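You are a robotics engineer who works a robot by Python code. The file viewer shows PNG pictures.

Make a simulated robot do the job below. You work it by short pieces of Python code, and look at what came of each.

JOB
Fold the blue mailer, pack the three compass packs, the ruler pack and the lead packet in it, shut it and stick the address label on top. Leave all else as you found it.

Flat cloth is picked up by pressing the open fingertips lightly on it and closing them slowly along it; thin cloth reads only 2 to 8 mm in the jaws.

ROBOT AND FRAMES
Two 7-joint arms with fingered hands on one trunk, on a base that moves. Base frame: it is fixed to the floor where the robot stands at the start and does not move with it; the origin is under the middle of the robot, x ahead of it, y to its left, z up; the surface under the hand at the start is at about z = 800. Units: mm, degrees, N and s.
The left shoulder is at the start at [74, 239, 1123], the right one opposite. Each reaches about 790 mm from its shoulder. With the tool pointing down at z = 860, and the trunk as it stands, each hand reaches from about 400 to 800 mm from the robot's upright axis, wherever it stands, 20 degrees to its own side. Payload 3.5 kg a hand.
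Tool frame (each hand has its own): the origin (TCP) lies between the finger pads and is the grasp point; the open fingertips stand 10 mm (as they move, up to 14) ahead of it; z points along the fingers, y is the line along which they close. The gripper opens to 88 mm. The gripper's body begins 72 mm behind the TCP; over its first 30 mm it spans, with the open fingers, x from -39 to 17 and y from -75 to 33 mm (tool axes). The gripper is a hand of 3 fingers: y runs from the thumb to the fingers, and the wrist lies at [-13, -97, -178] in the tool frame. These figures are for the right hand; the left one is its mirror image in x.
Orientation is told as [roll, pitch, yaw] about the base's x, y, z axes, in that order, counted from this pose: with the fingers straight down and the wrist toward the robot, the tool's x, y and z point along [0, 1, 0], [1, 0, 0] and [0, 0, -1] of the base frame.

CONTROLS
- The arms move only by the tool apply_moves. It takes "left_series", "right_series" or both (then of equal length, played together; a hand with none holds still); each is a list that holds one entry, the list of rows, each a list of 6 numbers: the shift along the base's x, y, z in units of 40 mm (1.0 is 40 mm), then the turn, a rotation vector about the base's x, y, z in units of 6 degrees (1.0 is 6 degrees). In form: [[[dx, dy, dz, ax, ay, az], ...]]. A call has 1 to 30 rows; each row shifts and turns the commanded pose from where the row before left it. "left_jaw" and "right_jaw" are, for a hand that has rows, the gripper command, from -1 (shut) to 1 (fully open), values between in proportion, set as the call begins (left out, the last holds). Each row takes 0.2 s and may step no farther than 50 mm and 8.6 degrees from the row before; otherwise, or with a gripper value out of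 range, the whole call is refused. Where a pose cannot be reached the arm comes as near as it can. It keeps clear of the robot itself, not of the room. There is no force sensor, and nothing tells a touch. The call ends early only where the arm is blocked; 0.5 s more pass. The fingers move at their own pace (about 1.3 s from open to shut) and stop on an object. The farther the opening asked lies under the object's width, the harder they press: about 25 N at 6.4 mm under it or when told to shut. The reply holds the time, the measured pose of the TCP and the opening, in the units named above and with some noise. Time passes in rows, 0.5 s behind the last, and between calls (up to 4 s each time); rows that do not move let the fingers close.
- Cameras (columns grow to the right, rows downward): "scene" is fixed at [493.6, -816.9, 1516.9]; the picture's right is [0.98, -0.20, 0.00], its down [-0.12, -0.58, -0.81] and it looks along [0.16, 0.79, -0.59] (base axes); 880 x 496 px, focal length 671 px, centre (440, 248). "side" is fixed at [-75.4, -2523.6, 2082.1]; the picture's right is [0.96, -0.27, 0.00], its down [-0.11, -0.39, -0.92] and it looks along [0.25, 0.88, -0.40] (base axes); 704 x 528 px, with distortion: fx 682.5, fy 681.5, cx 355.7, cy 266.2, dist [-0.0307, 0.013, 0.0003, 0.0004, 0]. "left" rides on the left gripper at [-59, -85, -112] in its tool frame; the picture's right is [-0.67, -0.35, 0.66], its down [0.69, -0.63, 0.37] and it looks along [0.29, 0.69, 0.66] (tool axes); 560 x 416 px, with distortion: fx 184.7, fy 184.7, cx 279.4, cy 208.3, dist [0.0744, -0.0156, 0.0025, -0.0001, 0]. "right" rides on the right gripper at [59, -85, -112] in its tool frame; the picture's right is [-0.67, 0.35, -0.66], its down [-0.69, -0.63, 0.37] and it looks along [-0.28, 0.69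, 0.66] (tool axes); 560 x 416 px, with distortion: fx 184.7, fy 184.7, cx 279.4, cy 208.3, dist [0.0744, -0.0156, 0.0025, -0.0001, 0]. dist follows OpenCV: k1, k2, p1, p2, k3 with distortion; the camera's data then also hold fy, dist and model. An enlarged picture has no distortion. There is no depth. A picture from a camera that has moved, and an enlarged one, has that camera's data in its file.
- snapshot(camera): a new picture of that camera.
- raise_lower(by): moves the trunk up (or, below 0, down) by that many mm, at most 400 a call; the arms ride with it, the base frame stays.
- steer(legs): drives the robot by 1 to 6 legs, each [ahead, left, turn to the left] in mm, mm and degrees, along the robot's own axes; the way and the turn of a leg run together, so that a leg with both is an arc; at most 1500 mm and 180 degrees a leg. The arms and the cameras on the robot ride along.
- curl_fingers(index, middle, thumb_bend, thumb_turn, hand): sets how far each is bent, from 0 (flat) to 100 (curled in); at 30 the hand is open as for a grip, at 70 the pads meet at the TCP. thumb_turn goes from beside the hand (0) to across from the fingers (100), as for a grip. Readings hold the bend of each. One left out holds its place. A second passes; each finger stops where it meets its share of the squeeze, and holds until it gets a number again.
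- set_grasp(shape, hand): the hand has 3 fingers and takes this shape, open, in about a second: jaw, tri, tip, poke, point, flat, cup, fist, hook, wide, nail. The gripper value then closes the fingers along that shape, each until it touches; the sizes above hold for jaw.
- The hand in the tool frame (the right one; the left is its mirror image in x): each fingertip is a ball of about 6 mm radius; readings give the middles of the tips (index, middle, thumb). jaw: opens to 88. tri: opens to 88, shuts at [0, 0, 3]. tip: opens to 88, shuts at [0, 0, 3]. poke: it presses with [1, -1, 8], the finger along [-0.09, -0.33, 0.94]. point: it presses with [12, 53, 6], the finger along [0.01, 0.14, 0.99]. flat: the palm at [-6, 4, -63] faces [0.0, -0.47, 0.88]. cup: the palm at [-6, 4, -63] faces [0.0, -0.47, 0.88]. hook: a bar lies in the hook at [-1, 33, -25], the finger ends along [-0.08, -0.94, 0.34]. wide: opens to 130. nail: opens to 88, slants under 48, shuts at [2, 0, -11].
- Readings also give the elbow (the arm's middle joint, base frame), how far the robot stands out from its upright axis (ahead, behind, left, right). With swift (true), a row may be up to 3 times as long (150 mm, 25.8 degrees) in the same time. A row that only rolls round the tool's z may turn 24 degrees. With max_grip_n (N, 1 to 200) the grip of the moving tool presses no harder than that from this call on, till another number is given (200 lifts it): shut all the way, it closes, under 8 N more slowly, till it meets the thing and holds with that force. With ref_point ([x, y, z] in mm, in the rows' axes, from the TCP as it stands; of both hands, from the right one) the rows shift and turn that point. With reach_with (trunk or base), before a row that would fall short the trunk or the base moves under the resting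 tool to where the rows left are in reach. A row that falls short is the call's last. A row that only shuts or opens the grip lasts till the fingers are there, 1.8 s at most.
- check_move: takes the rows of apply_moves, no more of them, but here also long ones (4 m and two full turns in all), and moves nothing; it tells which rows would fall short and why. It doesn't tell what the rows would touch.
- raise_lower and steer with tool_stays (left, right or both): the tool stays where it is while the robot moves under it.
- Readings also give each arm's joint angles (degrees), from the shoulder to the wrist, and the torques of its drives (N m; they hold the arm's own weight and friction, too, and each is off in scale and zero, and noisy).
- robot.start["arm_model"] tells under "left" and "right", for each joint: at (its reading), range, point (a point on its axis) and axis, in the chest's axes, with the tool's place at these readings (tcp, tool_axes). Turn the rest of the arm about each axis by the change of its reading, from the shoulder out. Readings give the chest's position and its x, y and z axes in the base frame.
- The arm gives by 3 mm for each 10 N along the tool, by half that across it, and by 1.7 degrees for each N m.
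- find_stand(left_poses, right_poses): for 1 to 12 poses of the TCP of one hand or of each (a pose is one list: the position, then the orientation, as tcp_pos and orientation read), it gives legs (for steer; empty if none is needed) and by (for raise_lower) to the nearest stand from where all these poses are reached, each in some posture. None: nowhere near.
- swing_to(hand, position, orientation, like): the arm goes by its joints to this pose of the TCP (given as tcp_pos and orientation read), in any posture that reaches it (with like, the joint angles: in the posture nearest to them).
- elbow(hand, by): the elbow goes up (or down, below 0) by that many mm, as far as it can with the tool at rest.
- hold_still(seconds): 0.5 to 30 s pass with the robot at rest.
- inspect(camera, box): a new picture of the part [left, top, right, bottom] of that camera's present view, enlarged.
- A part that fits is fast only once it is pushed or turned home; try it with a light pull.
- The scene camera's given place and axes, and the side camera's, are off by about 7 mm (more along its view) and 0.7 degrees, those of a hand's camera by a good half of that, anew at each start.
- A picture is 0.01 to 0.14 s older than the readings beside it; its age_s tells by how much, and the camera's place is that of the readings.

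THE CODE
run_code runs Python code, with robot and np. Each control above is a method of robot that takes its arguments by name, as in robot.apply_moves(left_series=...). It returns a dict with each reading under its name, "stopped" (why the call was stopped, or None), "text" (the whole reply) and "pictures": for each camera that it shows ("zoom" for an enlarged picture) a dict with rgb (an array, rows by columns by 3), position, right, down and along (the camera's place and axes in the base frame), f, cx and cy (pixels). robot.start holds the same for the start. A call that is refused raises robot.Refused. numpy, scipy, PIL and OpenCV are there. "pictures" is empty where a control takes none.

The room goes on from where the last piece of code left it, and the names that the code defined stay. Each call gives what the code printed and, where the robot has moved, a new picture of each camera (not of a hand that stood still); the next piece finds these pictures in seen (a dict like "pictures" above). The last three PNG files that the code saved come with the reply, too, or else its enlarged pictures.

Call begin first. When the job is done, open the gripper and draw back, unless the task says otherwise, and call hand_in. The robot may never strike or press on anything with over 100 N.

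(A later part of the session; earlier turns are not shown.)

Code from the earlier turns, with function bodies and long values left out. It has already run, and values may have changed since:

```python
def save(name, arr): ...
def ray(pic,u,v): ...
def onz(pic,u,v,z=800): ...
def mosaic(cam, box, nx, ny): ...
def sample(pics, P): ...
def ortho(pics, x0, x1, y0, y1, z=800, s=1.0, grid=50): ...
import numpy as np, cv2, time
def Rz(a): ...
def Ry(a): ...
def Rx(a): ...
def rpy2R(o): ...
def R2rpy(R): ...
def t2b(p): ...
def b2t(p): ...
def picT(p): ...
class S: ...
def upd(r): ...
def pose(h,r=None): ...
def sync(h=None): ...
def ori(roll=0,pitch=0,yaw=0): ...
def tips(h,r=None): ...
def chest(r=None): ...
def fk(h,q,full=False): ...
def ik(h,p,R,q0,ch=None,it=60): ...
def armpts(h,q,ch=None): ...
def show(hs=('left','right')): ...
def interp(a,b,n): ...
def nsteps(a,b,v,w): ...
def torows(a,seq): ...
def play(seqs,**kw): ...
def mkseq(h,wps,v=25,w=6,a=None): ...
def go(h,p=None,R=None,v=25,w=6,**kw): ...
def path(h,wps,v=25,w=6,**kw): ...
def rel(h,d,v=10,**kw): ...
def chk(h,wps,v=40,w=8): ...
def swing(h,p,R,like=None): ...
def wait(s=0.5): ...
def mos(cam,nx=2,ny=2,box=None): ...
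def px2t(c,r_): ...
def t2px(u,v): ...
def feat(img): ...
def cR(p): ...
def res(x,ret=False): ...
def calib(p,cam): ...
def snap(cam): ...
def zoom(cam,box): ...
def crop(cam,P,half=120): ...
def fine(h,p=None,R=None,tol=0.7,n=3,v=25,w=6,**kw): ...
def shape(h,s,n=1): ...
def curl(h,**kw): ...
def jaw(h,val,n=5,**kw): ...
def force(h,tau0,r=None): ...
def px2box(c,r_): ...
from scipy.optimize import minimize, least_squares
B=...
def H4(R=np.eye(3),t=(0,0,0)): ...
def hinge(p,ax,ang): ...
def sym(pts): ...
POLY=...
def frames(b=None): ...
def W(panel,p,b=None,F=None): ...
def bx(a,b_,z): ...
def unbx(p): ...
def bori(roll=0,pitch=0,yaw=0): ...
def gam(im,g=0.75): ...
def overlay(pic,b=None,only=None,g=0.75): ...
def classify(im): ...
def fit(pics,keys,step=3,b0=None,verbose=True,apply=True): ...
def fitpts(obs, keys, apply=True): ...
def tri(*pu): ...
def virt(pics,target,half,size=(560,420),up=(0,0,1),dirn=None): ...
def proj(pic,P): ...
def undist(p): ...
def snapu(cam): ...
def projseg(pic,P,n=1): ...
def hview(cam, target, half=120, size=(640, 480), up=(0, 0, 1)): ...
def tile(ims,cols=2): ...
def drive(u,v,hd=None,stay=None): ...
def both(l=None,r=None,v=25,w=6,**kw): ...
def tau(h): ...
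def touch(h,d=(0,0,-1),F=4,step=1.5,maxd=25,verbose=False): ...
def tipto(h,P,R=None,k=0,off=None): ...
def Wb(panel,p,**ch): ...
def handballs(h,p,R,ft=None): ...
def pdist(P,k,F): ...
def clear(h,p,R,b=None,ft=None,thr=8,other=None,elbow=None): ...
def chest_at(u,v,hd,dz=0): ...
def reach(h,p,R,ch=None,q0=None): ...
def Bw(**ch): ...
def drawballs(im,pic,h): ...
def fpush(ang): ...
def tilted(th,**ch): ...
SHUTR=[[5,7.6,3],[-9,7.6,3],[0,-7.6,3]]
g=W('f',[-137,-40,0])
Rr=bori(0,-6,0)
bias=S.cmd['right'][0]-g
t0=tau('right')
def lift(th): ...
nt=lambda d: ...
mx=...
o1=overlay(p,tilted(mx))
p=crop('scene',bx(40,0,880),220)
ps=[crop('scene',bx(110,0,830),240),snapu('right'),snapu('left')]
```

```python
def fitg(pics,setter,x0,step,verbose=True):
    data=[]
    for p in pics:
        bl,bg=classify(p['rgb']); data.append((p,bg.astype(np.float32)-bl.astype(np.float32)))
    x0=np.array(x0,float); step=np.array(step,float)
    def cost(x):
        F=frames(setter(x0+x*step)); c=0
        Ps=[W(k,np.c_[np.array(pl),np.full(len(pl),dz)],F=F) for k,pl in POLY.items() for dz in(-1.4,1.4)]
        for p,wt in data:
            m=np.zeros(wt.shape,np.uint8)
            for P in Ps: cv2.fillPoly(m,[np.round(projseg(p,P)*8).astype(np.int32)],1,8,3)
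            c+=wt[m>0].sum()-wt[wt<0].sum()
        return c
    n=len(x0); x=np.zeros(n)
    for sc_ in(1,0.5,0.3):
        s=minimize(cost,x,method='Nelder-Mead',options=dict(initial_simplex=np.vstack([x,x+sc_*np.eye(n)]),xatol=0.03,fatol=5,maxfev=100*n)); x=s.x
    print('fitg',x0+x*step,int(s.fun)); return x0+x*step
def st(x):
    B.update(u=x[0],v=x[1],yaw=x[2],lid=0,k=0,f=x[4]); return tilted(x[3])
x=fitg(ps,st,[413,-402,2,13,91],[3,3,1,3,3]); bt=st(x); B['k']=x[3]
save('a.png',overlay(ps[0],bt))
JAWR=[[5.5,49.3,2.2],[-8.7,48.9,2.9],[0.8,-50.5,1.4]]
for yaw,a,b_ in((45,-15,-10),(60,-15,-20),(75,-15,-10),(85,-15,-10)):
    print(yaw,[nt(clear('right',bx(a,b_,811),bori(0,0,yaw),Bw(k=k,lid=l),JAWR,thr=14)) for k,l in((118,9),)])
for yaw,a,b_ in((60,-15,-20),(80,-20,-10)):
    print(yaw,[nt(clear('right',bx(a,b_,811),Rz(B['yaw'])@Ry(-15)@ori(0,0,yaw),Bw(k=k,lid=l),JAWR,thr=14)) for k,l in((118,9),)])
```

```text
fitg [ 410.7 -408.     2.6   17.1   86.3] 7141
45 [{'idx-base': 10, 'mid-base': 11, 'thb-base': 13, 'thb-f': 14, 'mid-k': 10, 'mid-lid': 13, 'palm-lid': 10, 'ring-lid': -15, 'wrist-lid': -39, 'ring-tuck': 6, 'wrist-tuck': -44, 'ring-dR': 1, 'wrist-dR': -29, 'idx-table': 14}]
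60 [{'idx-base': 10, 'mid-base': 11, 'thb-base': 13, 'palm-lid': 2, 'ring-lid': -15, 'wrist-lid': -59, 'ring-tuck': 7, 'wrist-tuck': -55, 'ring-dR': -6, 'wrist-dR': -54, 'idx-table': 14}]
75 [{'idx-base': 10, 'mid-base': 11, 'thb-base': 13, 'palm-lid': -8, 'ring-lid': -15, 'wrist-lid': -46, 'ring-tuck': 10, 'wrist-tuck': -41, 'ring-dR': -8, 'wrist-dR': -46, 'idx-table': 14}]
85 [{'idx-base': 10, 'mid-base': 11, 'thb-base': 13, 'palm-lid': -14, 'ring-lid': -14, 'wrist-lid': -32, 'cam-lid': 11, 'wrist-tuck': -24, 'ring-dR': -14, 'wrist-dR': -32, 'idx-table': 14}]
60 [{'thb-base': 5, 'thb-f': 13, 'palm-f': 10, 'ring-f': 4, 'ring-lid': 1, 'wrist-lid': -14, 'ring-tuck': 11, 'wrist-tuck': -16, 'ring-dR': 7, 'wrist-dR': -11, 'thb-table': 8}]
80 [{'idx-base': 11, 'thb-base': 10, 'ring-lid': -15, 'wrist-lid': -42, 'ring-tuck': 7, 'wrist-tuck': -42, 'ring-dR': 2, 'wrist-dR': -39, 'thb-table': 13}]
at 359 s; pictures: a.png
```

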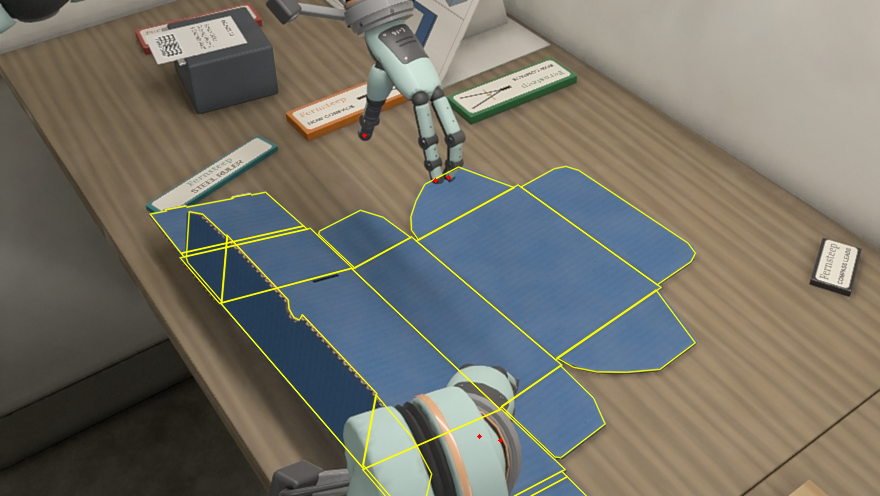

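```python
B.update(k=17,f=87)
go('left',[470,-200,1000],ori(0,-10,-60),v=30)
shape('left','jaw',1); curl('left',index=0,middle=0,thumb_bend=15); wait(1); STK=np.array(S.r['left_fingertips']); print(STK)
def stickR(h,dirn,up):
    # tool orientation with the straight fingers along dirn, camera side toward up
    m=1 if h=='right' else -1
    s=np.array([0,0.77,0.64]); s/=np.linalg.norm(s); x=np.array([m,0,0.]); 
    d=np.array(dirn,float); d/=np.linalg.norm(d); u=np.array(up,float); u=u-d*(u@d); u/=np.linalg.norm(u)
    return np.stack([d,u,np.cross(d,u)],1)@np.stack([s,x,np.cross(s,x)],1).T
def dirb(az,el): return Rz(B['yaw'])@np.array([np.cos(np.radians(el))*np.cos(np.radians(az)),np.cos(np.radians(el))*np.sin(np.radians(az)),np.sin(np.radians(el))])
HR=(bx(-8,20,811),bori(0,-2,0))
print(nt(clear('right',*HR,Bw(k=119,lid=2),JAWR,thr=14)))
RS=stickR('left',dirb(-92,-26),[0,0,1]); print(R2rpy(RS))
KP=[(17,207,185,-17),(17,207,148,-17),(30,200,138,-16),(45,190,128,-14),(60,180,118,-11),(75,170,110,-8),(90,160,104,-7.6),(105,155,102,-7.6),(119,155,102,-7.6)]
for ch in [chest_at(-60,-380,-20),chest_at(-30,-380,-15)]:
  print(reach('right',*HR,ch))
  for k,a,b_,z in KP:
    P=Wb('lid',[a,b_,z],k=k); pr=tipto('left',P,RS,k=0); q,e,el=reach('left',*pr,ch,q0=[50,30,-15,70,90,-90,0])
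    print(k,P,q,e,el,clear('left',*pr,Bw(k=k),other=HR+(JAWR,),thr=5))
```

```text
[[ -8.6  77.5 -16. ]
 [  8.4  88.7 -15.7]
 [  0.8 -60.3  -3.7]]
{'idx-base': 12, 'mid-base': 13, 'thb-base': 11, 'thb-f': 5, 'ring-f': 11, 'idx-k': 3, 'mid-k': -4, 'idx-lid': 7, 'mid-lid': 3, 'palm-lid': 9, 'ring-lid': 13, 'wrist-lid': 10, 'wrist-tuck': 5}
[-72.7  19.7 -46.6]
([61, 3, -62, 91, 45, -102, 92], 0.1, array([ 164.2, -654.6,  936.9]))
17 [ 608.4 -213.8  823.6] [59, 47, 18, 4, 126, -140, 27] 9.6 [ 366.2  -87.9 1033.3] {'mid-table': 2, 'midT-table': -2}
17 [ 610.1 -250.8  823.6] [58, 45, -8, 11, 148, -132, 27] 0.5 [ 364.4 -103.1 1016. ] {'idx-dL': -4, 'mid-table': 2, 'midT-table': -2}
30 [ 595.7 -261.5  849.6] [43, 49, -6, 43, 153, -123, 39] 0.0 [322.6 -50.5 978.1] {'idx-dL': -6}
45 [ 571.4 -272.6  872.1] [35, 52, -5, 61, 153, -115, 44] 0.0 [296.4 -20.6 968.6] {'idx-dL': -6}
60 [ 542.9 -283.9  885.9] [28, 54, -3, 74, 152, -109, 47] 0.0 [273.    0.4 962. ] {'idx-dL': -5, 'idxT-dL': 3, 'palm-dL': 3}
75 [ 513.9 -293.2  890. ] [22, 54, 0, 84, 150, -104, 49] 0.2 [250.9  14.9 954.8] {'idxT-lid': 1, 'idx-dL': -3, 'idxT-dL': 0, 'palm-dL': 0}
90 [ 489.8 -300.3  885.3] [17, 53, 1, 91, 148, -101, 50] 0.2 [232.1  22.8 946.7] {'idxT-k': 2, 'idxT-lid': 0, 'idx-dL': 4, 'idxT-dL': 0, 'palm-dL': 2}
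105 [ 469.3 -303.2  879.6] [13, 53, 2, 96, 146, -98, 50] 0.2 [215.2  29.3 941. ] {'idxT-k': 0, 'midT-k': 2, 'idxT-lid': 0, 'idxT-dL': 1}
119 [ 450.8 -304.   874.1] [10, 52, 3, 100, 144, -97, 49] 0.3 [199.4  35.1 936.8] {'idxT-k': 0, 'mid-k': 2, 'midT-k': -3, 'idxT-lid': 0, 'mid-eBL': 2, 'idxT-dL': 1}
([55, 9, -62, 103, 47, -112, 101], 0.0, array([ 197.5, -665.8,  918.4]))
17 [ 608.4 -213.8  823.6] [51, 45, -9, 25, 153, -132, 33] 0.3 [351.2 -54.2 991.8] {'mid-table': 2, 'midT-table': -2}
17 [ 610.1 -250.8  823.6] [49, 43, -9, 35, 149, -125, 35] 0.2 [342.6 -57.2 975. ] {'idx-dL': -4, 'mid-table': 2, 'midT-table': -2}
30 [ 595.7 -261.5  849.6] [42, 46, -9, 52, 150, -119, 42] 0.0 [320.7 -30.7 964.2] {'idx-dL': -6}
45 [ 571.4 -272.6  872.1] [36, 49, -8, 67, 151, -113, 47] 0.1 [298.   -6.5 957.5] {'idx-dL': -6}
60 [ 542.9 -283.9  885.9] [30, 50, -6, 79, 149, -108, 50] 0.1 [276.2  11.4 951.4] {'idx-dL': -5, 'idxT-dL': 3, 'palm-dL': 3}
75 [ 513.9 -293.2  890. ] [25, 51, -4, 88, 147, -103, 52] 0.2 [254.8  23.9 944.3] {'idxT-lid': 1, 'idx-dL': -3, 'idxT-dL': 0, 'palm-dL': 0}
90 [ 489.8 -300.3  885.3] [20, 50, -3, 95, 145, -100, 52] 0.2 [236.3  30.6 936.3] {'idxT-k': 2, 'idxT-lid': 0, 'idx-dL': 4, 'idxT-dL': 0, 'palm-dL': 2}
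105 [ 469.3 -303.2  879.6] [16, 50, -2, 99, 143, -98, 52] 0.2 [219.4  36.3 930.7] {'idxT-k': 0, 'midT-k': 2, 'idxT-lid': 0, 'idxT-dL': 1}
119 [ 450.8 -304.   874.1] [13, 50, -1, 103, 142, -96, 52] 0.3 [203.5  41.6 926.7] {'idxT-k': 0, 'mid-k': 2, 'midT-k': -3, 'idxT-lid': 0, 'mid-eBL': 2, 'idxT-dL': 1}
at 364 s; pictures: scene, left, side
```

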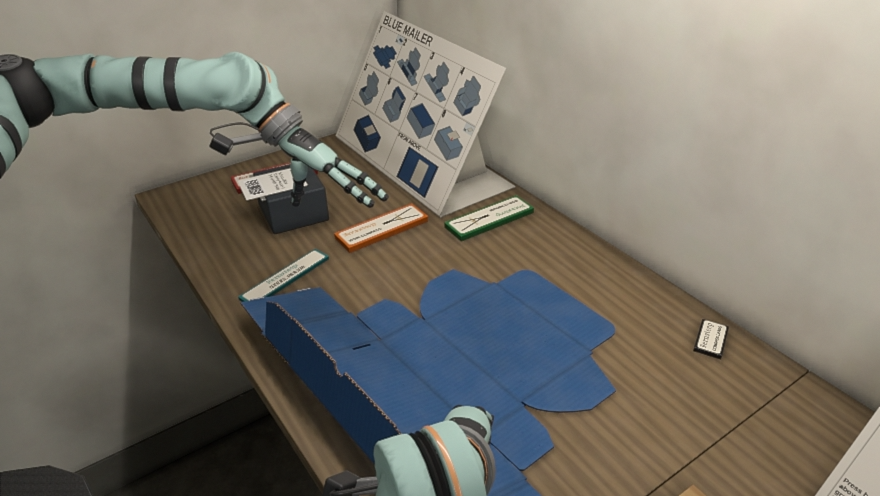

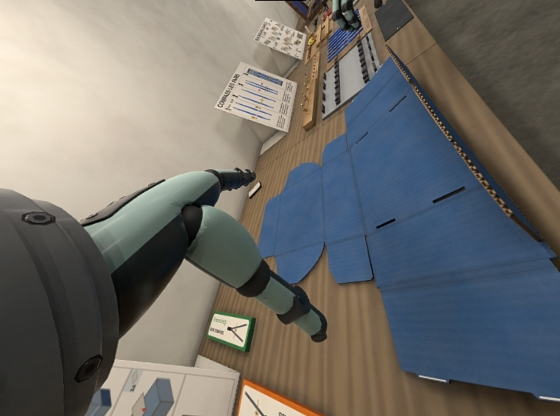

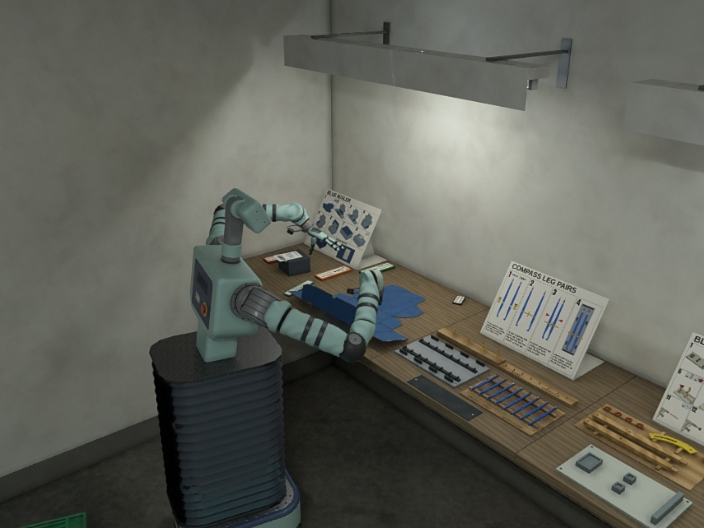

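```python
go('left',[430,-170,1000],ori(0,5,35),v=30)
pA=crop('scene',[530,80,850],130); pB=hview('left',[540,90,850],170,size=(880,660))
save('a.png',gam(pA['rgb'])); save('b.png',gam(pB['rgb']))
```

```text
at 368 s; pictures: scene, left, side, a.png, b.png
```

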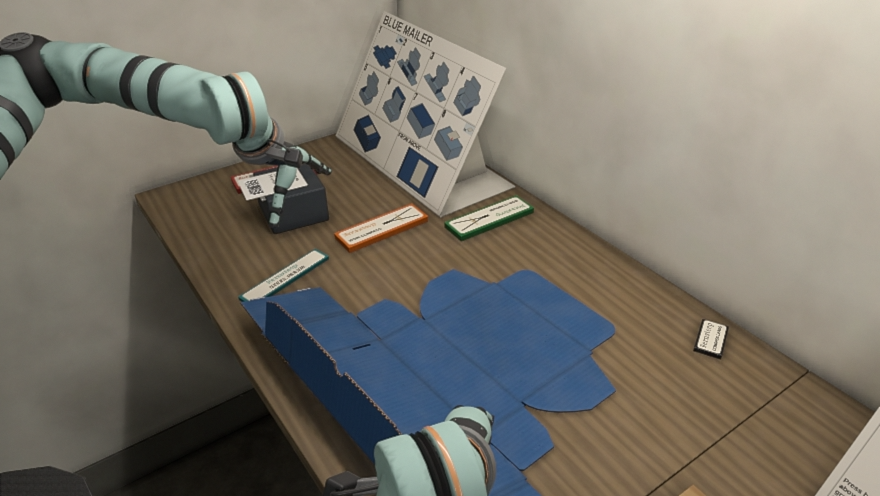

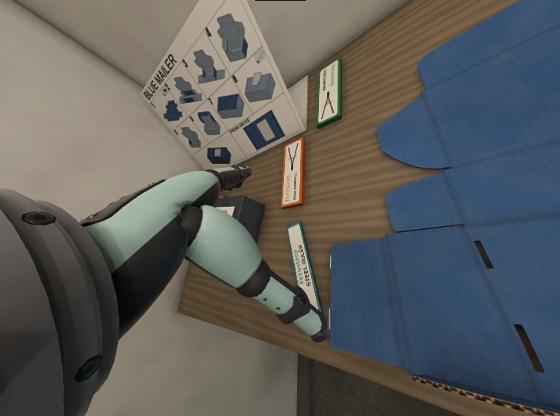

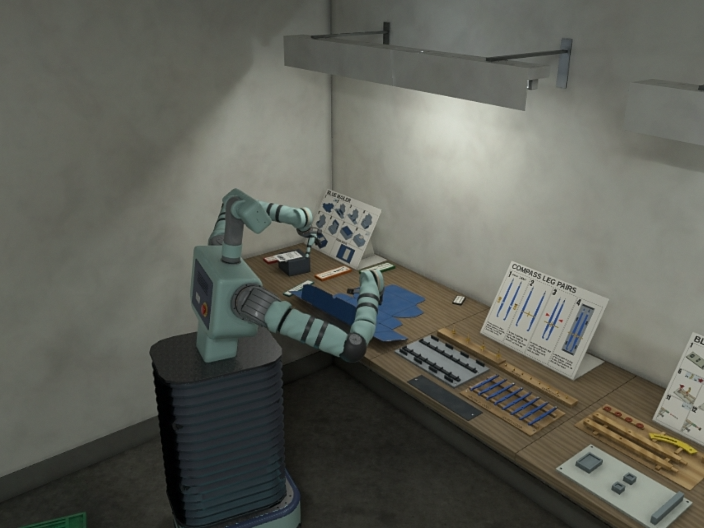

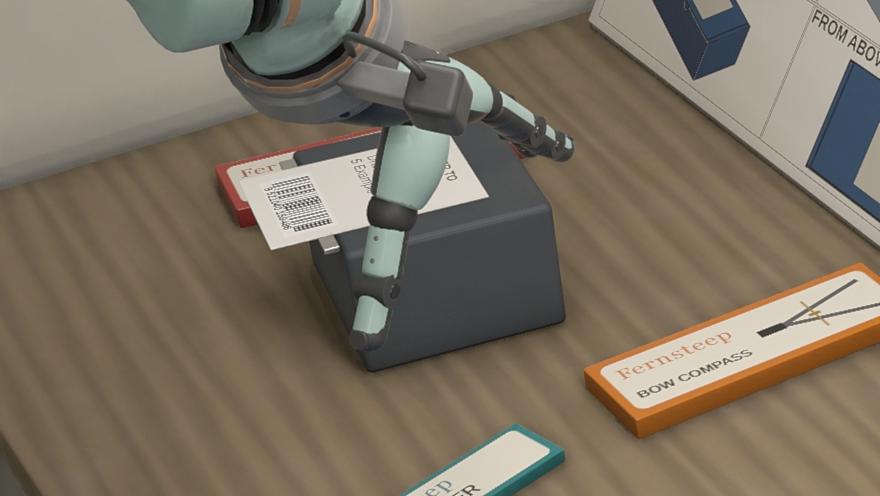

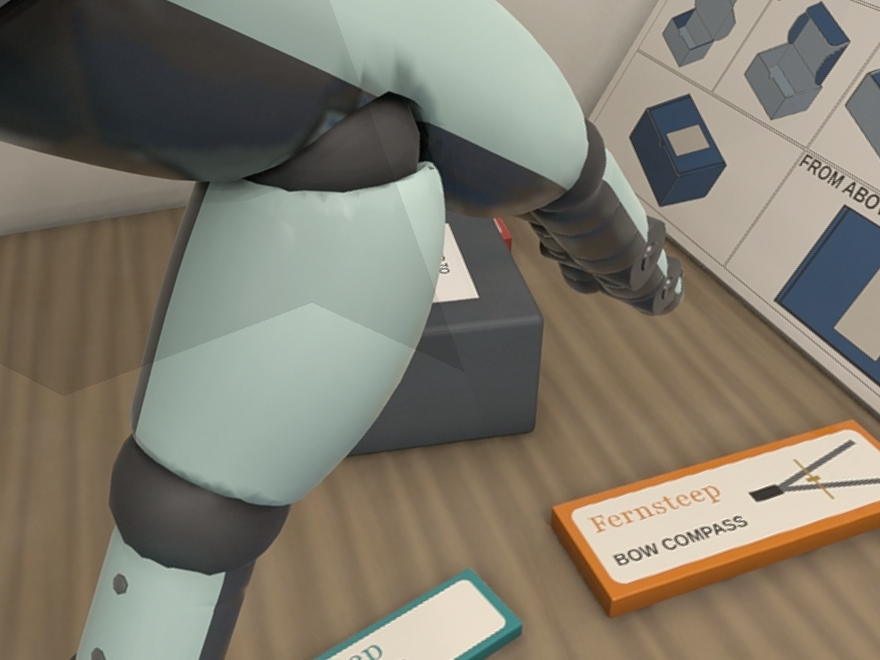

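```python
print('disp top far right',tri((pA,(550,205)),(pB,(543,320))),'bottom',tri((pA,(565,321)),(pB,(535,431))))
lc=tri((pA,(489,196)),(pB,(478,298))); print('label corner',lc)
print('label',[onz(pA,*uv,lc[2]) for uv in[(272,249),(234,180)]])
print('disp',[onz(pA,*uv,lc[2]-1) for uv in[(347,252),(294,152)]],onz(pA,370,371,800))
print('orange',tri((pA,(586,370)),(pB,(553,510))),tri((pA,(637,420)),(pB,(611,598))),tri((pA,(862,264)),(pB,(853,422))),tri((pA,(639,437)),(pB,(613,615))))
print('ruler',tri((pA,(517,425)),(pB,(470,570))),tri((pA,(564,449)),(pB,(521,619))))
print('red',[onz(pA,*uv,816) for uv in[(216,165),(238,208)]])
```

```text
disp top far right [585.9  63.3 863. ] bottom [582.7  56.6 794.9]
label corner [566.1  96.8 860. ]
label [array([454., 118., 860.]), array([466. , 196.9, 860. ])]
disp [array([484.3,  93.2, 859. ]), array([505. , 207.3, 859. ])] [476.4  70.3 800. ]
orange [559.8  -8.5 807.9] [560.  -60.7 806.3] [734.3  -9.  806. ] [559.5 -63.4 798. ]
ruler [510.8 -24.8 804.8] [521.5 -53.8 801.9]
red [array([487.2, 296.3, 816. ]), array([478.3, 242.4, 816. ])]
at 368 s; pictures: none, as the robot has not moved
```

```python
OBST={'disp':([476,58,800],[605,210,866]),'label':([450,95,855],[580,200,866]),'orange':([555,-66,800],[738,-5,816]),'card':([740,-90,800],[950,340,1110]),'wall':([940,-2000,0],[2000,2000,2000]),'lwall':([-2000,345,0],[2000,2000,2000]),'tray':([380,-1100,800],[700,-735,850])}
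def obst(h,p,R,ft=None,elbow=None,thr=15):
    nm,P,r=handballs(h,np.array(p,float),R,ft); out={}
    if elbow is not None:
        wc=P[nm.index('wrist')]; nm=nm+['arm']*8; P=np.vstack([P,np.linspace(wc,elbow,8)]); r=np.r_[r,[55]*8]
    for k,(lo,hi) in OBST.items():
        d=np.linalg.norm(np.maximum(np.maximum(np.array(lo)-P,P-np.array(hi)),0),axis=1)-r
        for n_,x in zip(nm,d):
            if x<thr: out[n_+'-'+k]=min(out.get(n_+'-'+k,99),round(float(x)))
    return out
curl('left',middle=100); wait(0.5); print(S.r['left_fingertips'])
both(([400,-160,1020],ori(0,-10,-45)),([300,-560,1010],ori(0,-10,0)),v=30)
drive(-35,-385,-15)
jaw('right',0.62,6); print(S.r['right_fingertips'])
def inbase(b,p,R):
    M=frames(b)['base']; return M[:3,:3]@np.array(p,float)+M[:3,3],M[:3,:3]@R
RS=stickR('left',dirb(-92,-32),[0,0,1])
HR=(bx(-14,20,812),bori(0,-2,0))
print(nt(clear('right',*HR,Bw(k=119,lid=2),thr=14)))
for k,a,b_,z in KP:
    P=Wb('lid',[a,b_,z],k=k); pr=tipto('left',P,RS,k=0); q,e,el=reach('left',*pr,q0=[50,30,-15,70,120,-100,30])
    print(k,q,e,el,clear('left',*pr,Bw(k=k),other=HR+(None,),thr=5),obst('left',*pr,elbow=el))
for z in(110,70,12): print(reach('right',*inbase(tilted(17),[-14,20,z],ori(0,-4,0))),nt(clear('right',*inbase(tilted(17),[-14,20,z],ori(0,-4,0)),tilted(17),thr=10)))
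show()
```

```text
[[-10.0, 81.0, -20.1], [9.1, 7.7, -1.6], [0.8, -60.3, -3.7]]
robot [ -37.  -384.3] -15.2
[[5.2, 40.4, 3.6], [-9.5, 42.2, 2.9], [0.1, -42.2, 2.2]]
{'idx-base': 11, 'mid-base': 13, 'thb-base': 11, 'thb-f': 3, 'ring-f': 14, 'idx-k': 11, 'mid-k': 2, 'idx-lid': 13, 'mid-lid': 7, 'palm-lid': 13, 'wrist-tuck': 10}
17 [48, 49, -13, 36, 151, -126, 36] 0.0 [335.3 -39.5 989.1] {} {}
17 [47, 46, -13, 43, 147, -121, 38] 0.1 [332.1 -46.2 977.8] {'idx-dL': -6} {}
30 [42, 49, -12, 57, 148, -117, 45] 0.0 [315.3 -23.7 973.1] {'idx-dL': -8} {}
45 [37, 52, -10, 70, 148, -112, 50] 0.3 [295.1  -1.5 969. ] {'idx-dL': -8} {}
60 [31, 54, -8, 82, 147, -107, 54] 0.0 [275.4  15.4 964.5] {'idx-dL': -8, 'idxT-dL': 3, 'palm-dL': 3} {}
75 [26, 54, -6, 91, 145, -103, 56] 0.0 [255.5  27.8 958.3] {'idxT-lid': 1, 'idx-dL': -9, 'idxT-dL': 0, 'palm-dL': -4} {}
90 [22, 54, -5, 97, 143, -100, 57] 0.0 [238.1  35.1 951.2] {'idxT-k': 2, 'idx-lid': 5, 'idxT-lid': 0, 'idx-dL': -3, 'idxT-dL': 0, 'palm-dL': -5} {}
105 [18, 54, -4, 102, 141, -98, 57] 0.1 [222.2  41.7 946.4] {'idxT-k': 0, 'idxT-lid': 0, 'idx-dL': 4, 'idxT-dL': 1, 'palm-dL': 2} {}
119 [14, 54, -3, 106, 140, -96, 56] 0.3 [206.7  47.5 942.7] {'idxT-k': 0, 'idxT-lid': 0, 'idxT-dL': 1, 'mid-dL': 3} {}
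([87, 13, -60, 90, 92, -117, 107], 0.0, array([ 276.4, -664.2, 1068.8])) {}
([82, 13, -62, 92, 86, -115, 108], 0.0, array([ 268.5, -668.6, 1042.2])) {'thb-f': 8}
([75, 12, -66, 94, 78, -111, 107], 0.0, array([ 253.6, -672.8, 1005.7])) {'thb-f': 2}
left [ 512.9 -143.4 1018.1] [ -0. -10. -46.]  err [ 0.1 -0.  -0.5] 0.1 w 128.0 bend [0.0, 100.0, 14.0, 97.0] q [74, 115, -70, 117, 131, -37, -10]
right [ 403.  -541.7 1011.8] [ 0.1 -9.7 -0.8]  err [ 0.2  0.1 -0.2] 0.0 w 71.2 bend [37.0, 37.0, 38.0, 99.0] q [80, 44, -51, 129, 86, -121, 116]
at 377 s; pictures: scene, right, left, side
```

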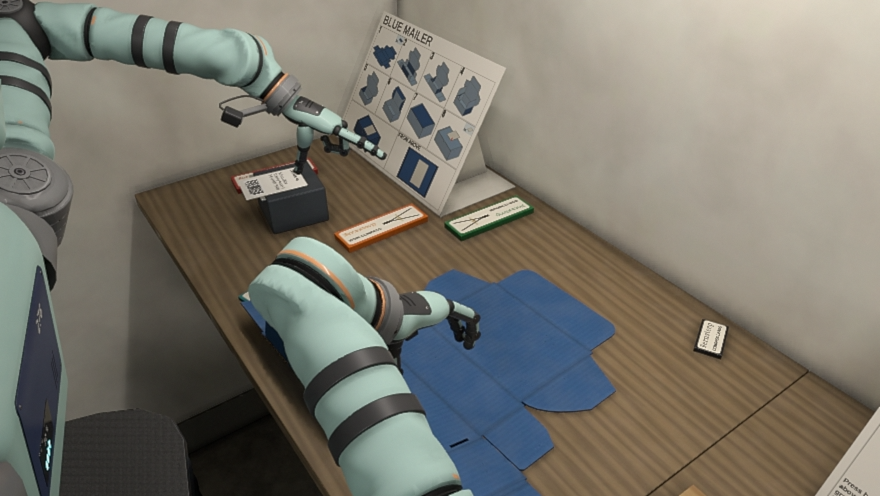

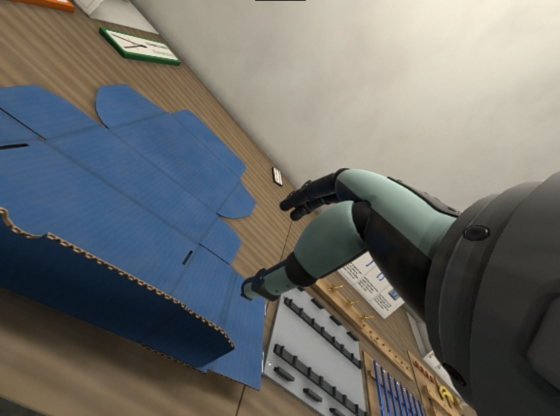

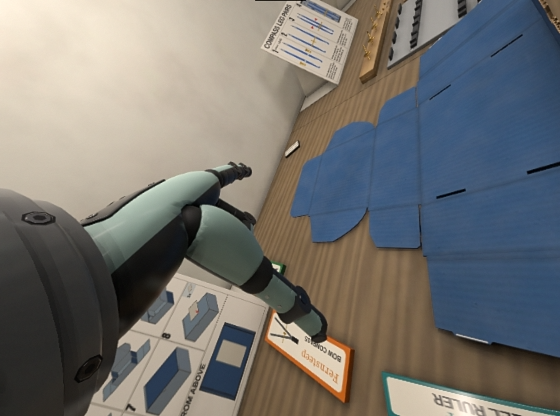

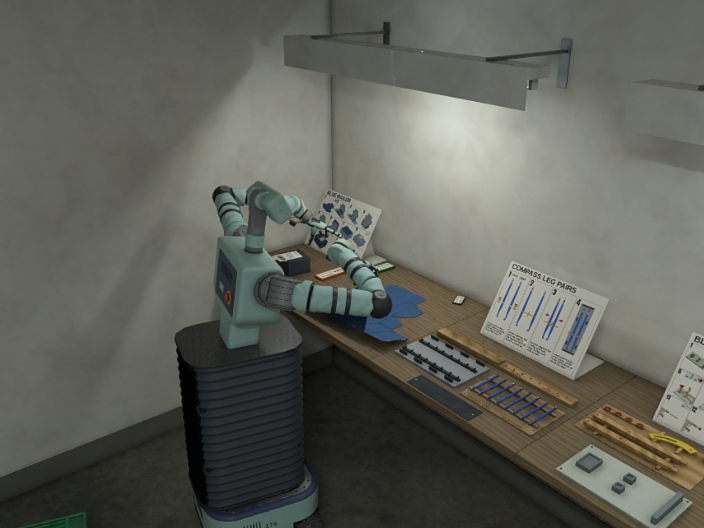

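```python
jaw('right',0.5,5); print(S.r['right_fingertips'])
Ro=ori(0,-1,0)
go('right',*inbase(tilted(17),[-12,20,125],Ro))
fine('right',*inbase(tilted(17),[-12,20,16],Ro),v=12)
bias=S.cmd['right'][0]-pose('right')[0]
wp=[inbase(tilted(t),[-14,20,11],Ro) for t in (17,12,8,4,1.5)]
path('right',[(p+bias,R) for p,R in wp],v=5)
touch('right',F=14); print([unbx(t) for t in tips('right')])
pr=tipto('left',Wb('lid',[207,190,-17],k=17)+[0,0,110],RS,k=0)
swing('left',*pr,like=[52,49,-13,36,145,-126,36])
ps=[crop('scene',bx(130,0,850),230),snapu('right'),snapu('left')]
fit(ps,['u','v','yaw','k','lid'],step=2); show()
save('a.png',overlay(ps[0])); save('b.png',tile([overlay(p) for p in ps[1:]]))
```

```text
[[5.4, 38.4, 2.3], [-9.4, 39.0, 3.3], [-0.2, -39.6, 2.5]]
touch right went 10.5 at [ 395.7 -389.   812. ] F [-1.2 -1.6 17.9]
[array([ 24.3,  24.9, 810. ]), array([ 22.8,  10.4, 809.1]), array([-53.8,  19.7, 809.5])]
fit {'u': 410.5, 'v': -409.0, 'yaw': 2.6, 'k': 17.9, 'lid': -0.6} 9053
left [ 541.  -161.9  952.1] [-68.5  24.  -45. ]  err [0.6 0.4 0.8] 0.3 w 127.9 bend [0.0, 100.0, 14.0, 97.0] q [47, 59, -11, 55, 162, -129, 56]
right [ 395.3 -388.8  812.2] [-0.3 -0.7  2.6]  err [-0.5  1.2  7.1] 1.2 w 64.5 bend [40.0, 40.0, 41.0, 99.0] q [71, 14, -74, 103, 58, -108, 114]
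at 393 s; pictures: scene, right, left, side, a.png, b.png
```

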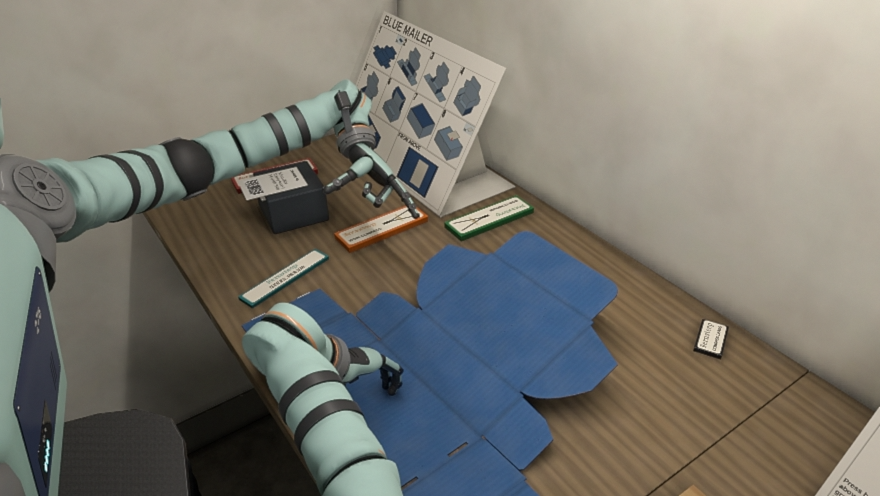

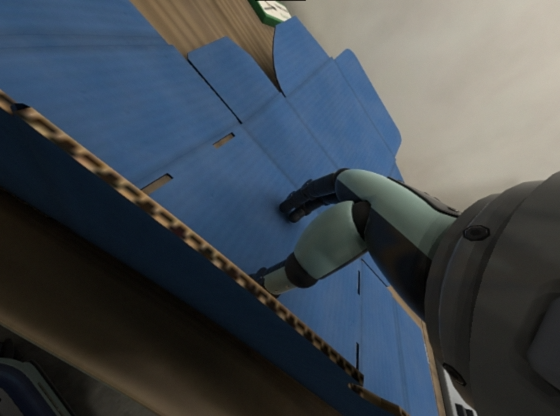

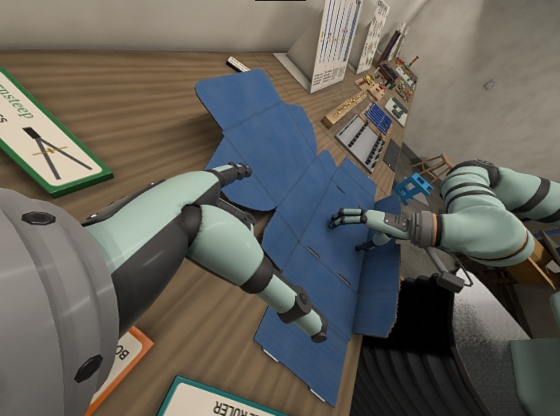

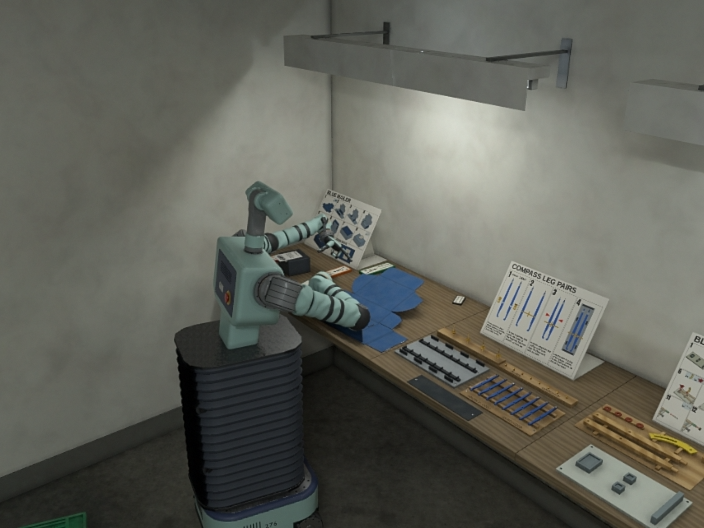

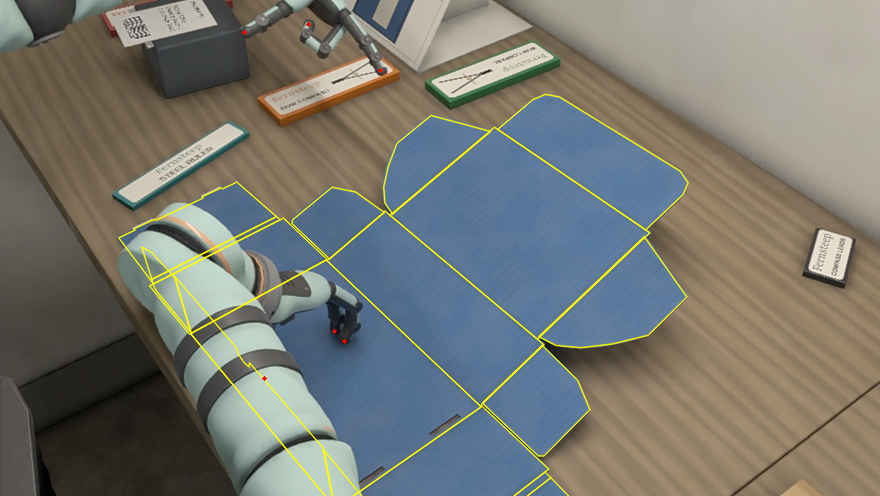

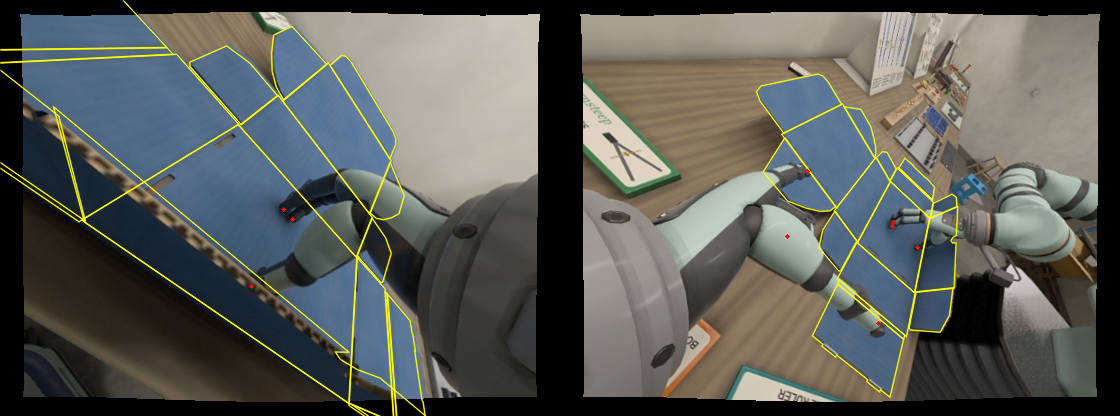

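```python
def kp(k,a,b_,z): return tipto('left',Wb('lid',[a,b_,z],k=k,lid=0),RS,k=0)
print(chk('left',[kp(18,207,190,-19)]+[kp(*x) for x in KP[1:]]))
go('left',*kp(18,207,190,-19),v=15); print(tips('left')); show(['left'])
t0=tau('left')
for x in [(18,207,150,-18),(24,204,144,-17),(30,200,138,-16),(38,195,132,-15),(45,190,128,-14),(52,185,123,-13),(60,180,118,-11)]:
    go('left',*kp(*x),v=6); print(x,force('left',t0))
B['k']=62
ps=[crop('scene',bx(80,0,920),230),snapu('right'),snapu('left')]
fit(ps,['u','v','yaw','k','lid','dL'],step=3); show()
save('a.png',overlay(ps[0])); save('b.png',tile([overlay(p) for p in ps[1:]]))
```

```text
every row is in reach
left fingertips at the last pose, as now bent (base frame): [[536.0, -95.0, 874.0], [471.0, -36.0, 904.0], [404.0, -58.0, 917.0]]
[[ 607.8 -209.3  822.3]
 [ 573.4 -128.6  851.9]
 [ 502.2 -121.   865. ]]
left [ 540.1 -162.8  840. ] [-68.5  24.  -45. ]  err [-0.4  0.5 -1.6] 0.3 w 127.9 bend [0.0, 100.0, 14.0, 97.0] q [47, 49, -11, 38, 151, -128, 38]
(18, 207, 150, -18) [ 0.8  0.9 -0.8]
(24, 204, 144, -17) [ 0.4  0.1 -1.7]
(30, 200, 138, -16) [ 2.2  0.8 -1.5]
(38, 195, 132, -15) [ 1.1  0.4 -2.2]
(45, 190, 128, -14) [ 1.9 -0.2 -3.2]
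(52, 185, 123, -13) [ 1.5 -1.  -5.3]
(60, 180, 118, -11) [ 2.8 -0.6 -5.2]
fit {'u': 410.5, 'v': -411.6, 'yaw': 2.0, 'k': 60.6, 'lid': -1.4, 'dL': 12.2} 11768
left [ 466.3 -238.4  902.5] [-68.4  24.4 -44.4]  err [-0.2  1.7 -1.3] 0.8 w 130.9 bend [0.0, 100.0, 14.0, 97.0] q [28, 53, -5, 86, 146, -107, 56]
right [ 396.8 -388.5  812.3] [-0.2 -0.3  2.7]  err [1.  1.5 7.2] 0.8 w 61.6 bend [41.0, 42.0, 43.0, 99.0] q [70, 14, -74, 103, 58, -108, 114]
at 407 s; pictures: scene, left, side, a.png, b.png
```

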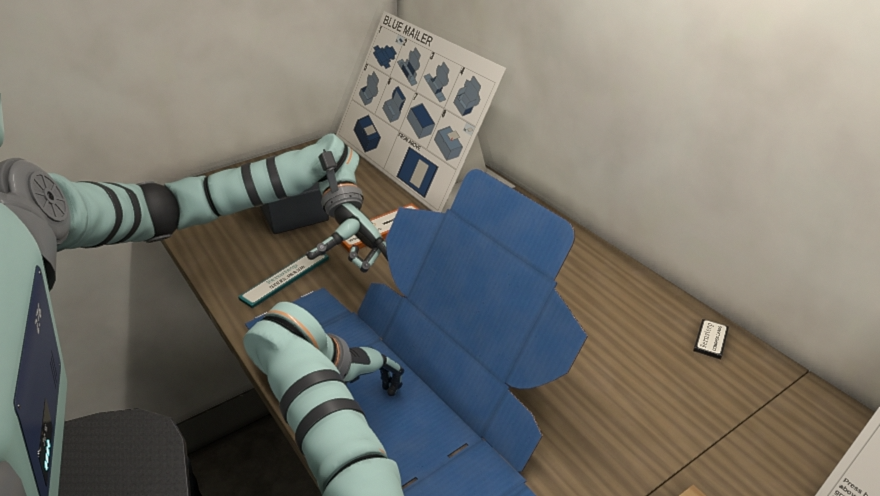

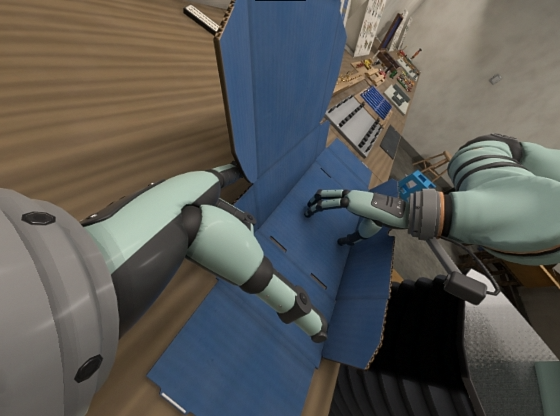

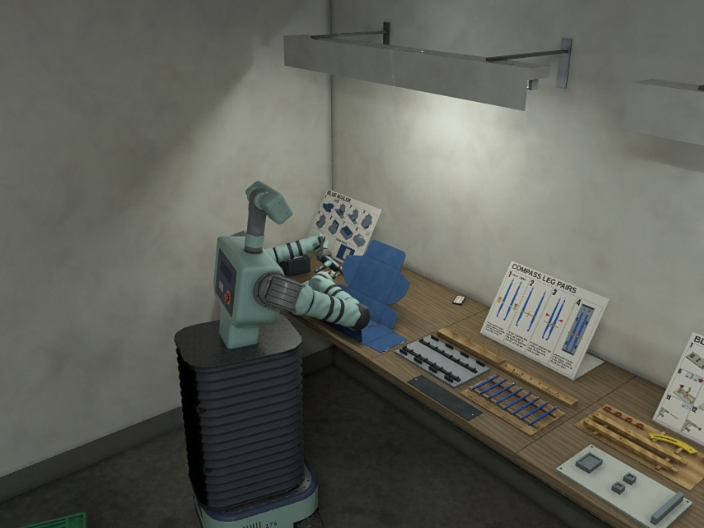

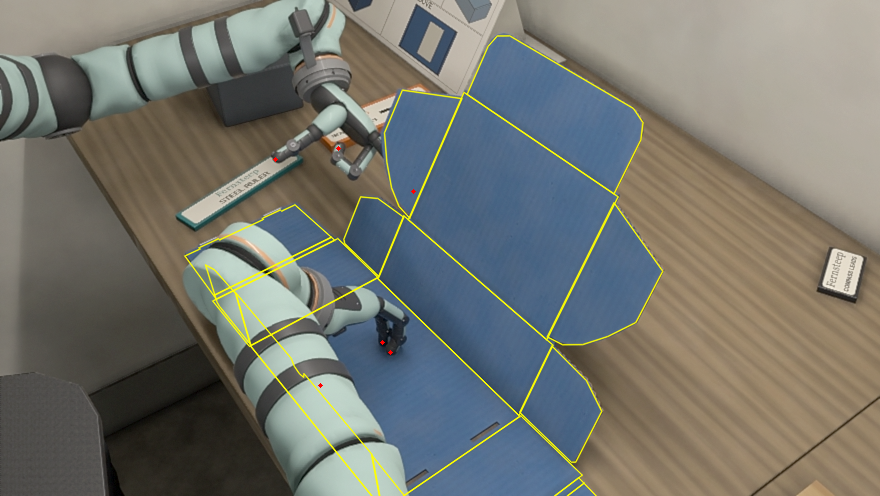

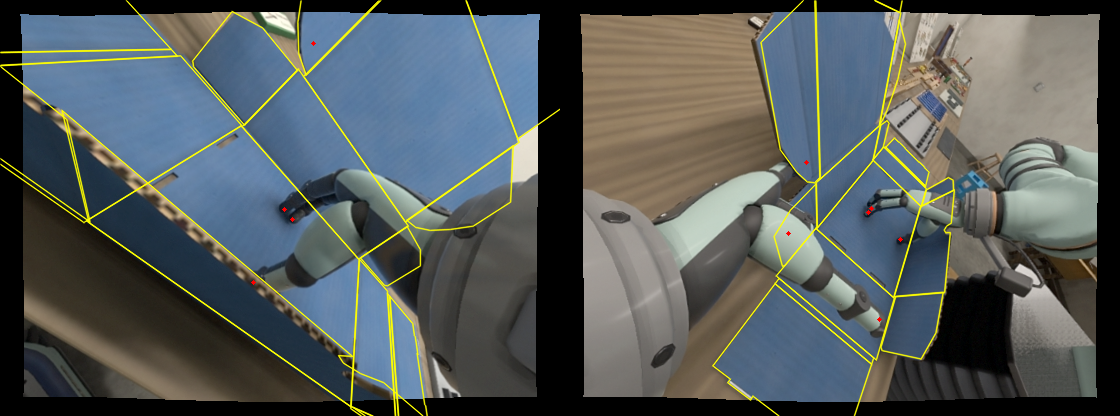

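```python
for x in [(68,175,114,-9),(75,170,110,-8),(83,165,107,-7.6),(90,160,104,-7.6),(98,157,102,-7.6),(105,155,101,-7.6)]:
    go('left',*kp(*x),v=6); print(x,force('left',t0),S.r['left_fingertips'][0])
B.update(k=102,dL=3)
ps=[crop('scene',bx(40,0,950),230),snapu('right'),snapu('left'),crop('side',bx(40,0,950),260)]
fit(ps[:3],['u','v','yaw','k','lid','dL'],step=3); show()
save('a.png',tile([overlay(ps[0]),overlay(ps[3])])); save('b.png',tile([overlay(p) for p in ps[1:3]]))
```

```text
(68, 175, 114, -9) [ 2.7 -2.  -2.2] [-17.7, 85.6, -27.9]
(75, 170, 110, -8) [ 3.4  0.9 -8.8] [-9.9, 82.4, -22.3]
(83, 165, 107, -7.6) [-0.6 -3.3 -1.9] [-9.6, 80.2, -19.4]
(90, 160, 104, -7.6) [-1.2 -1.5 -0.9] [-10.7, 80.4, -21.2]
(98, 157, 102, -7.6) [-0.4 -1.7 -1.1] [-10.7, 80.4, -21.2]
(105, 155, 101, -7.6) [-0.5 -2.5 -1.6] [-10.7, 80.4, -21.2]
fit {'u': 412.8, 'v': -411.5, 'yaw': 1.1, 'k': 20.4, 'lid': 7.5, 'dL': 32.2} 17741
left [ 401.4 -262.6  894.9] [-68.4  24.1 -45.1]  err [-0.6 -0.  -1.2] 0.2 w 127.6 bend [0.0, 100.0, 14.0, 97.0] q [18, 51, -1, 103, 140, -101, 60]
right [ 396.5 -390.3  812.5] [-0.3 -0.2  2.3]  err [ 0.7 -0.3  7.4] 0.8 w 62.1 bend [40.0, 41.0, 43.0, 99.0] q [70, 14, -74, 102, 58, -107, 114]
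at 414 s; pictures: scene, left, side, a.png, b.png
```

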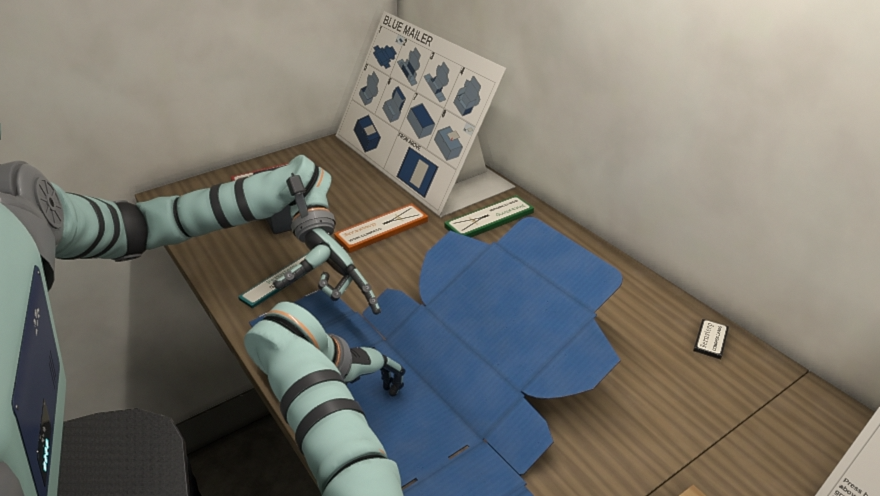

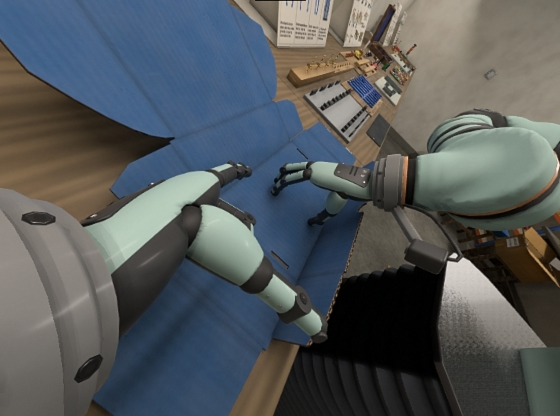

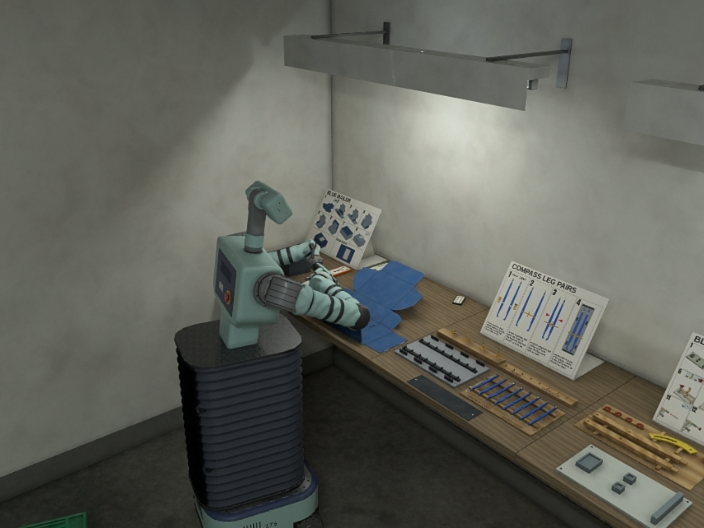

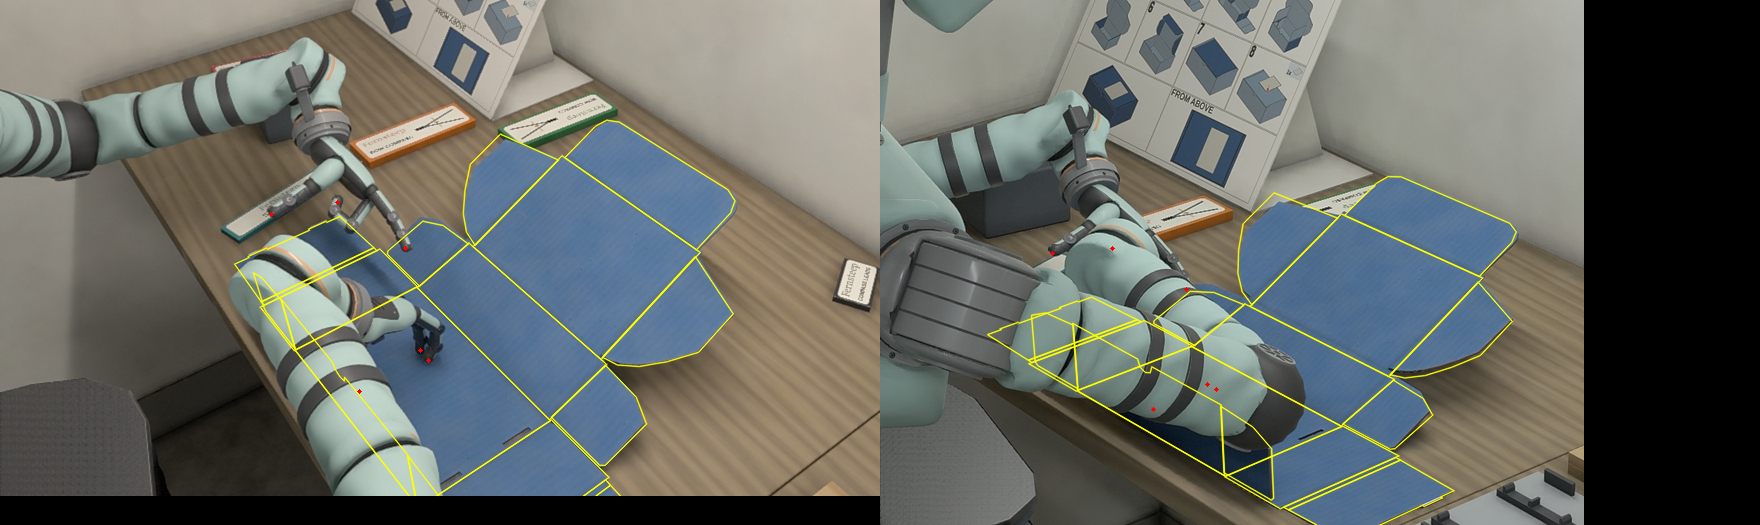

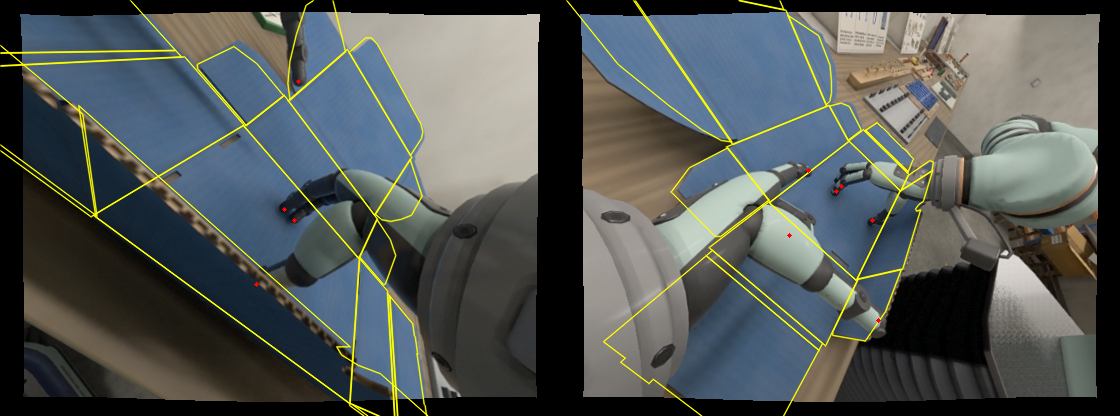

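```python
path('left',[(S.cmd['left'][0]+[10,70,40],None),(S.cmd['left'][0]+[110,110,70],None)],v=20)
shape('left','hook',1); curl('left',index=38,middle=38); wait(1); print(S.r['left_fingertips'],S.r['left_bend'])
B.update(u=411,v=-411,yaw=1.7,k=22,lid=3,dL=25,f=82)
ps=[crop('scene',bx(100,0,880),230),snapu('right'),snapu('left')]
fit(ps,['u','v','yaw','k','lid','dL','dR','tuck','f'],step=3); show()
save('a.png',overlay(ps[0])); save('b.png',tile([overlay(p) for p in ps[1:3]]))
```

```text
[[-5.4, 37.7, 2.9], [9.2, 41.2, 2.4], [-42.2, 40.9, -34.3]] [42.0, 38.0, 74.0, 18.0]
fit {'u': 412.1, 'v': -411.3, 'yaw': 0.5, 'k': 24.2, 'lid': 2.0, 'dL': 15.0, 'dR': 4.3, 'tuck': 1.8, 'f': 83.8} 9205
left [ 511.1 -151.6  964.3] [-68.4  24.1 -45.1]  err [-0.9  0.9 -1.8] 0.2 w 37.9 bend [42.0, 38.0, 74.0, 18.0] q [39, 62, -5, 66, 164, -128, 60]
right [ 396.6 -390.2  812.5] [-0.3 -0.3  2.3]  err [ 0.8 -0.2  7.4] 0.9 w 62.2 bend [40.0, 41.0, 43.0, 99.0] q [70, 14, -74, 103, 59, -108, 114]
at 421 s; pictures: scene, left, side, a.png, b.png
```

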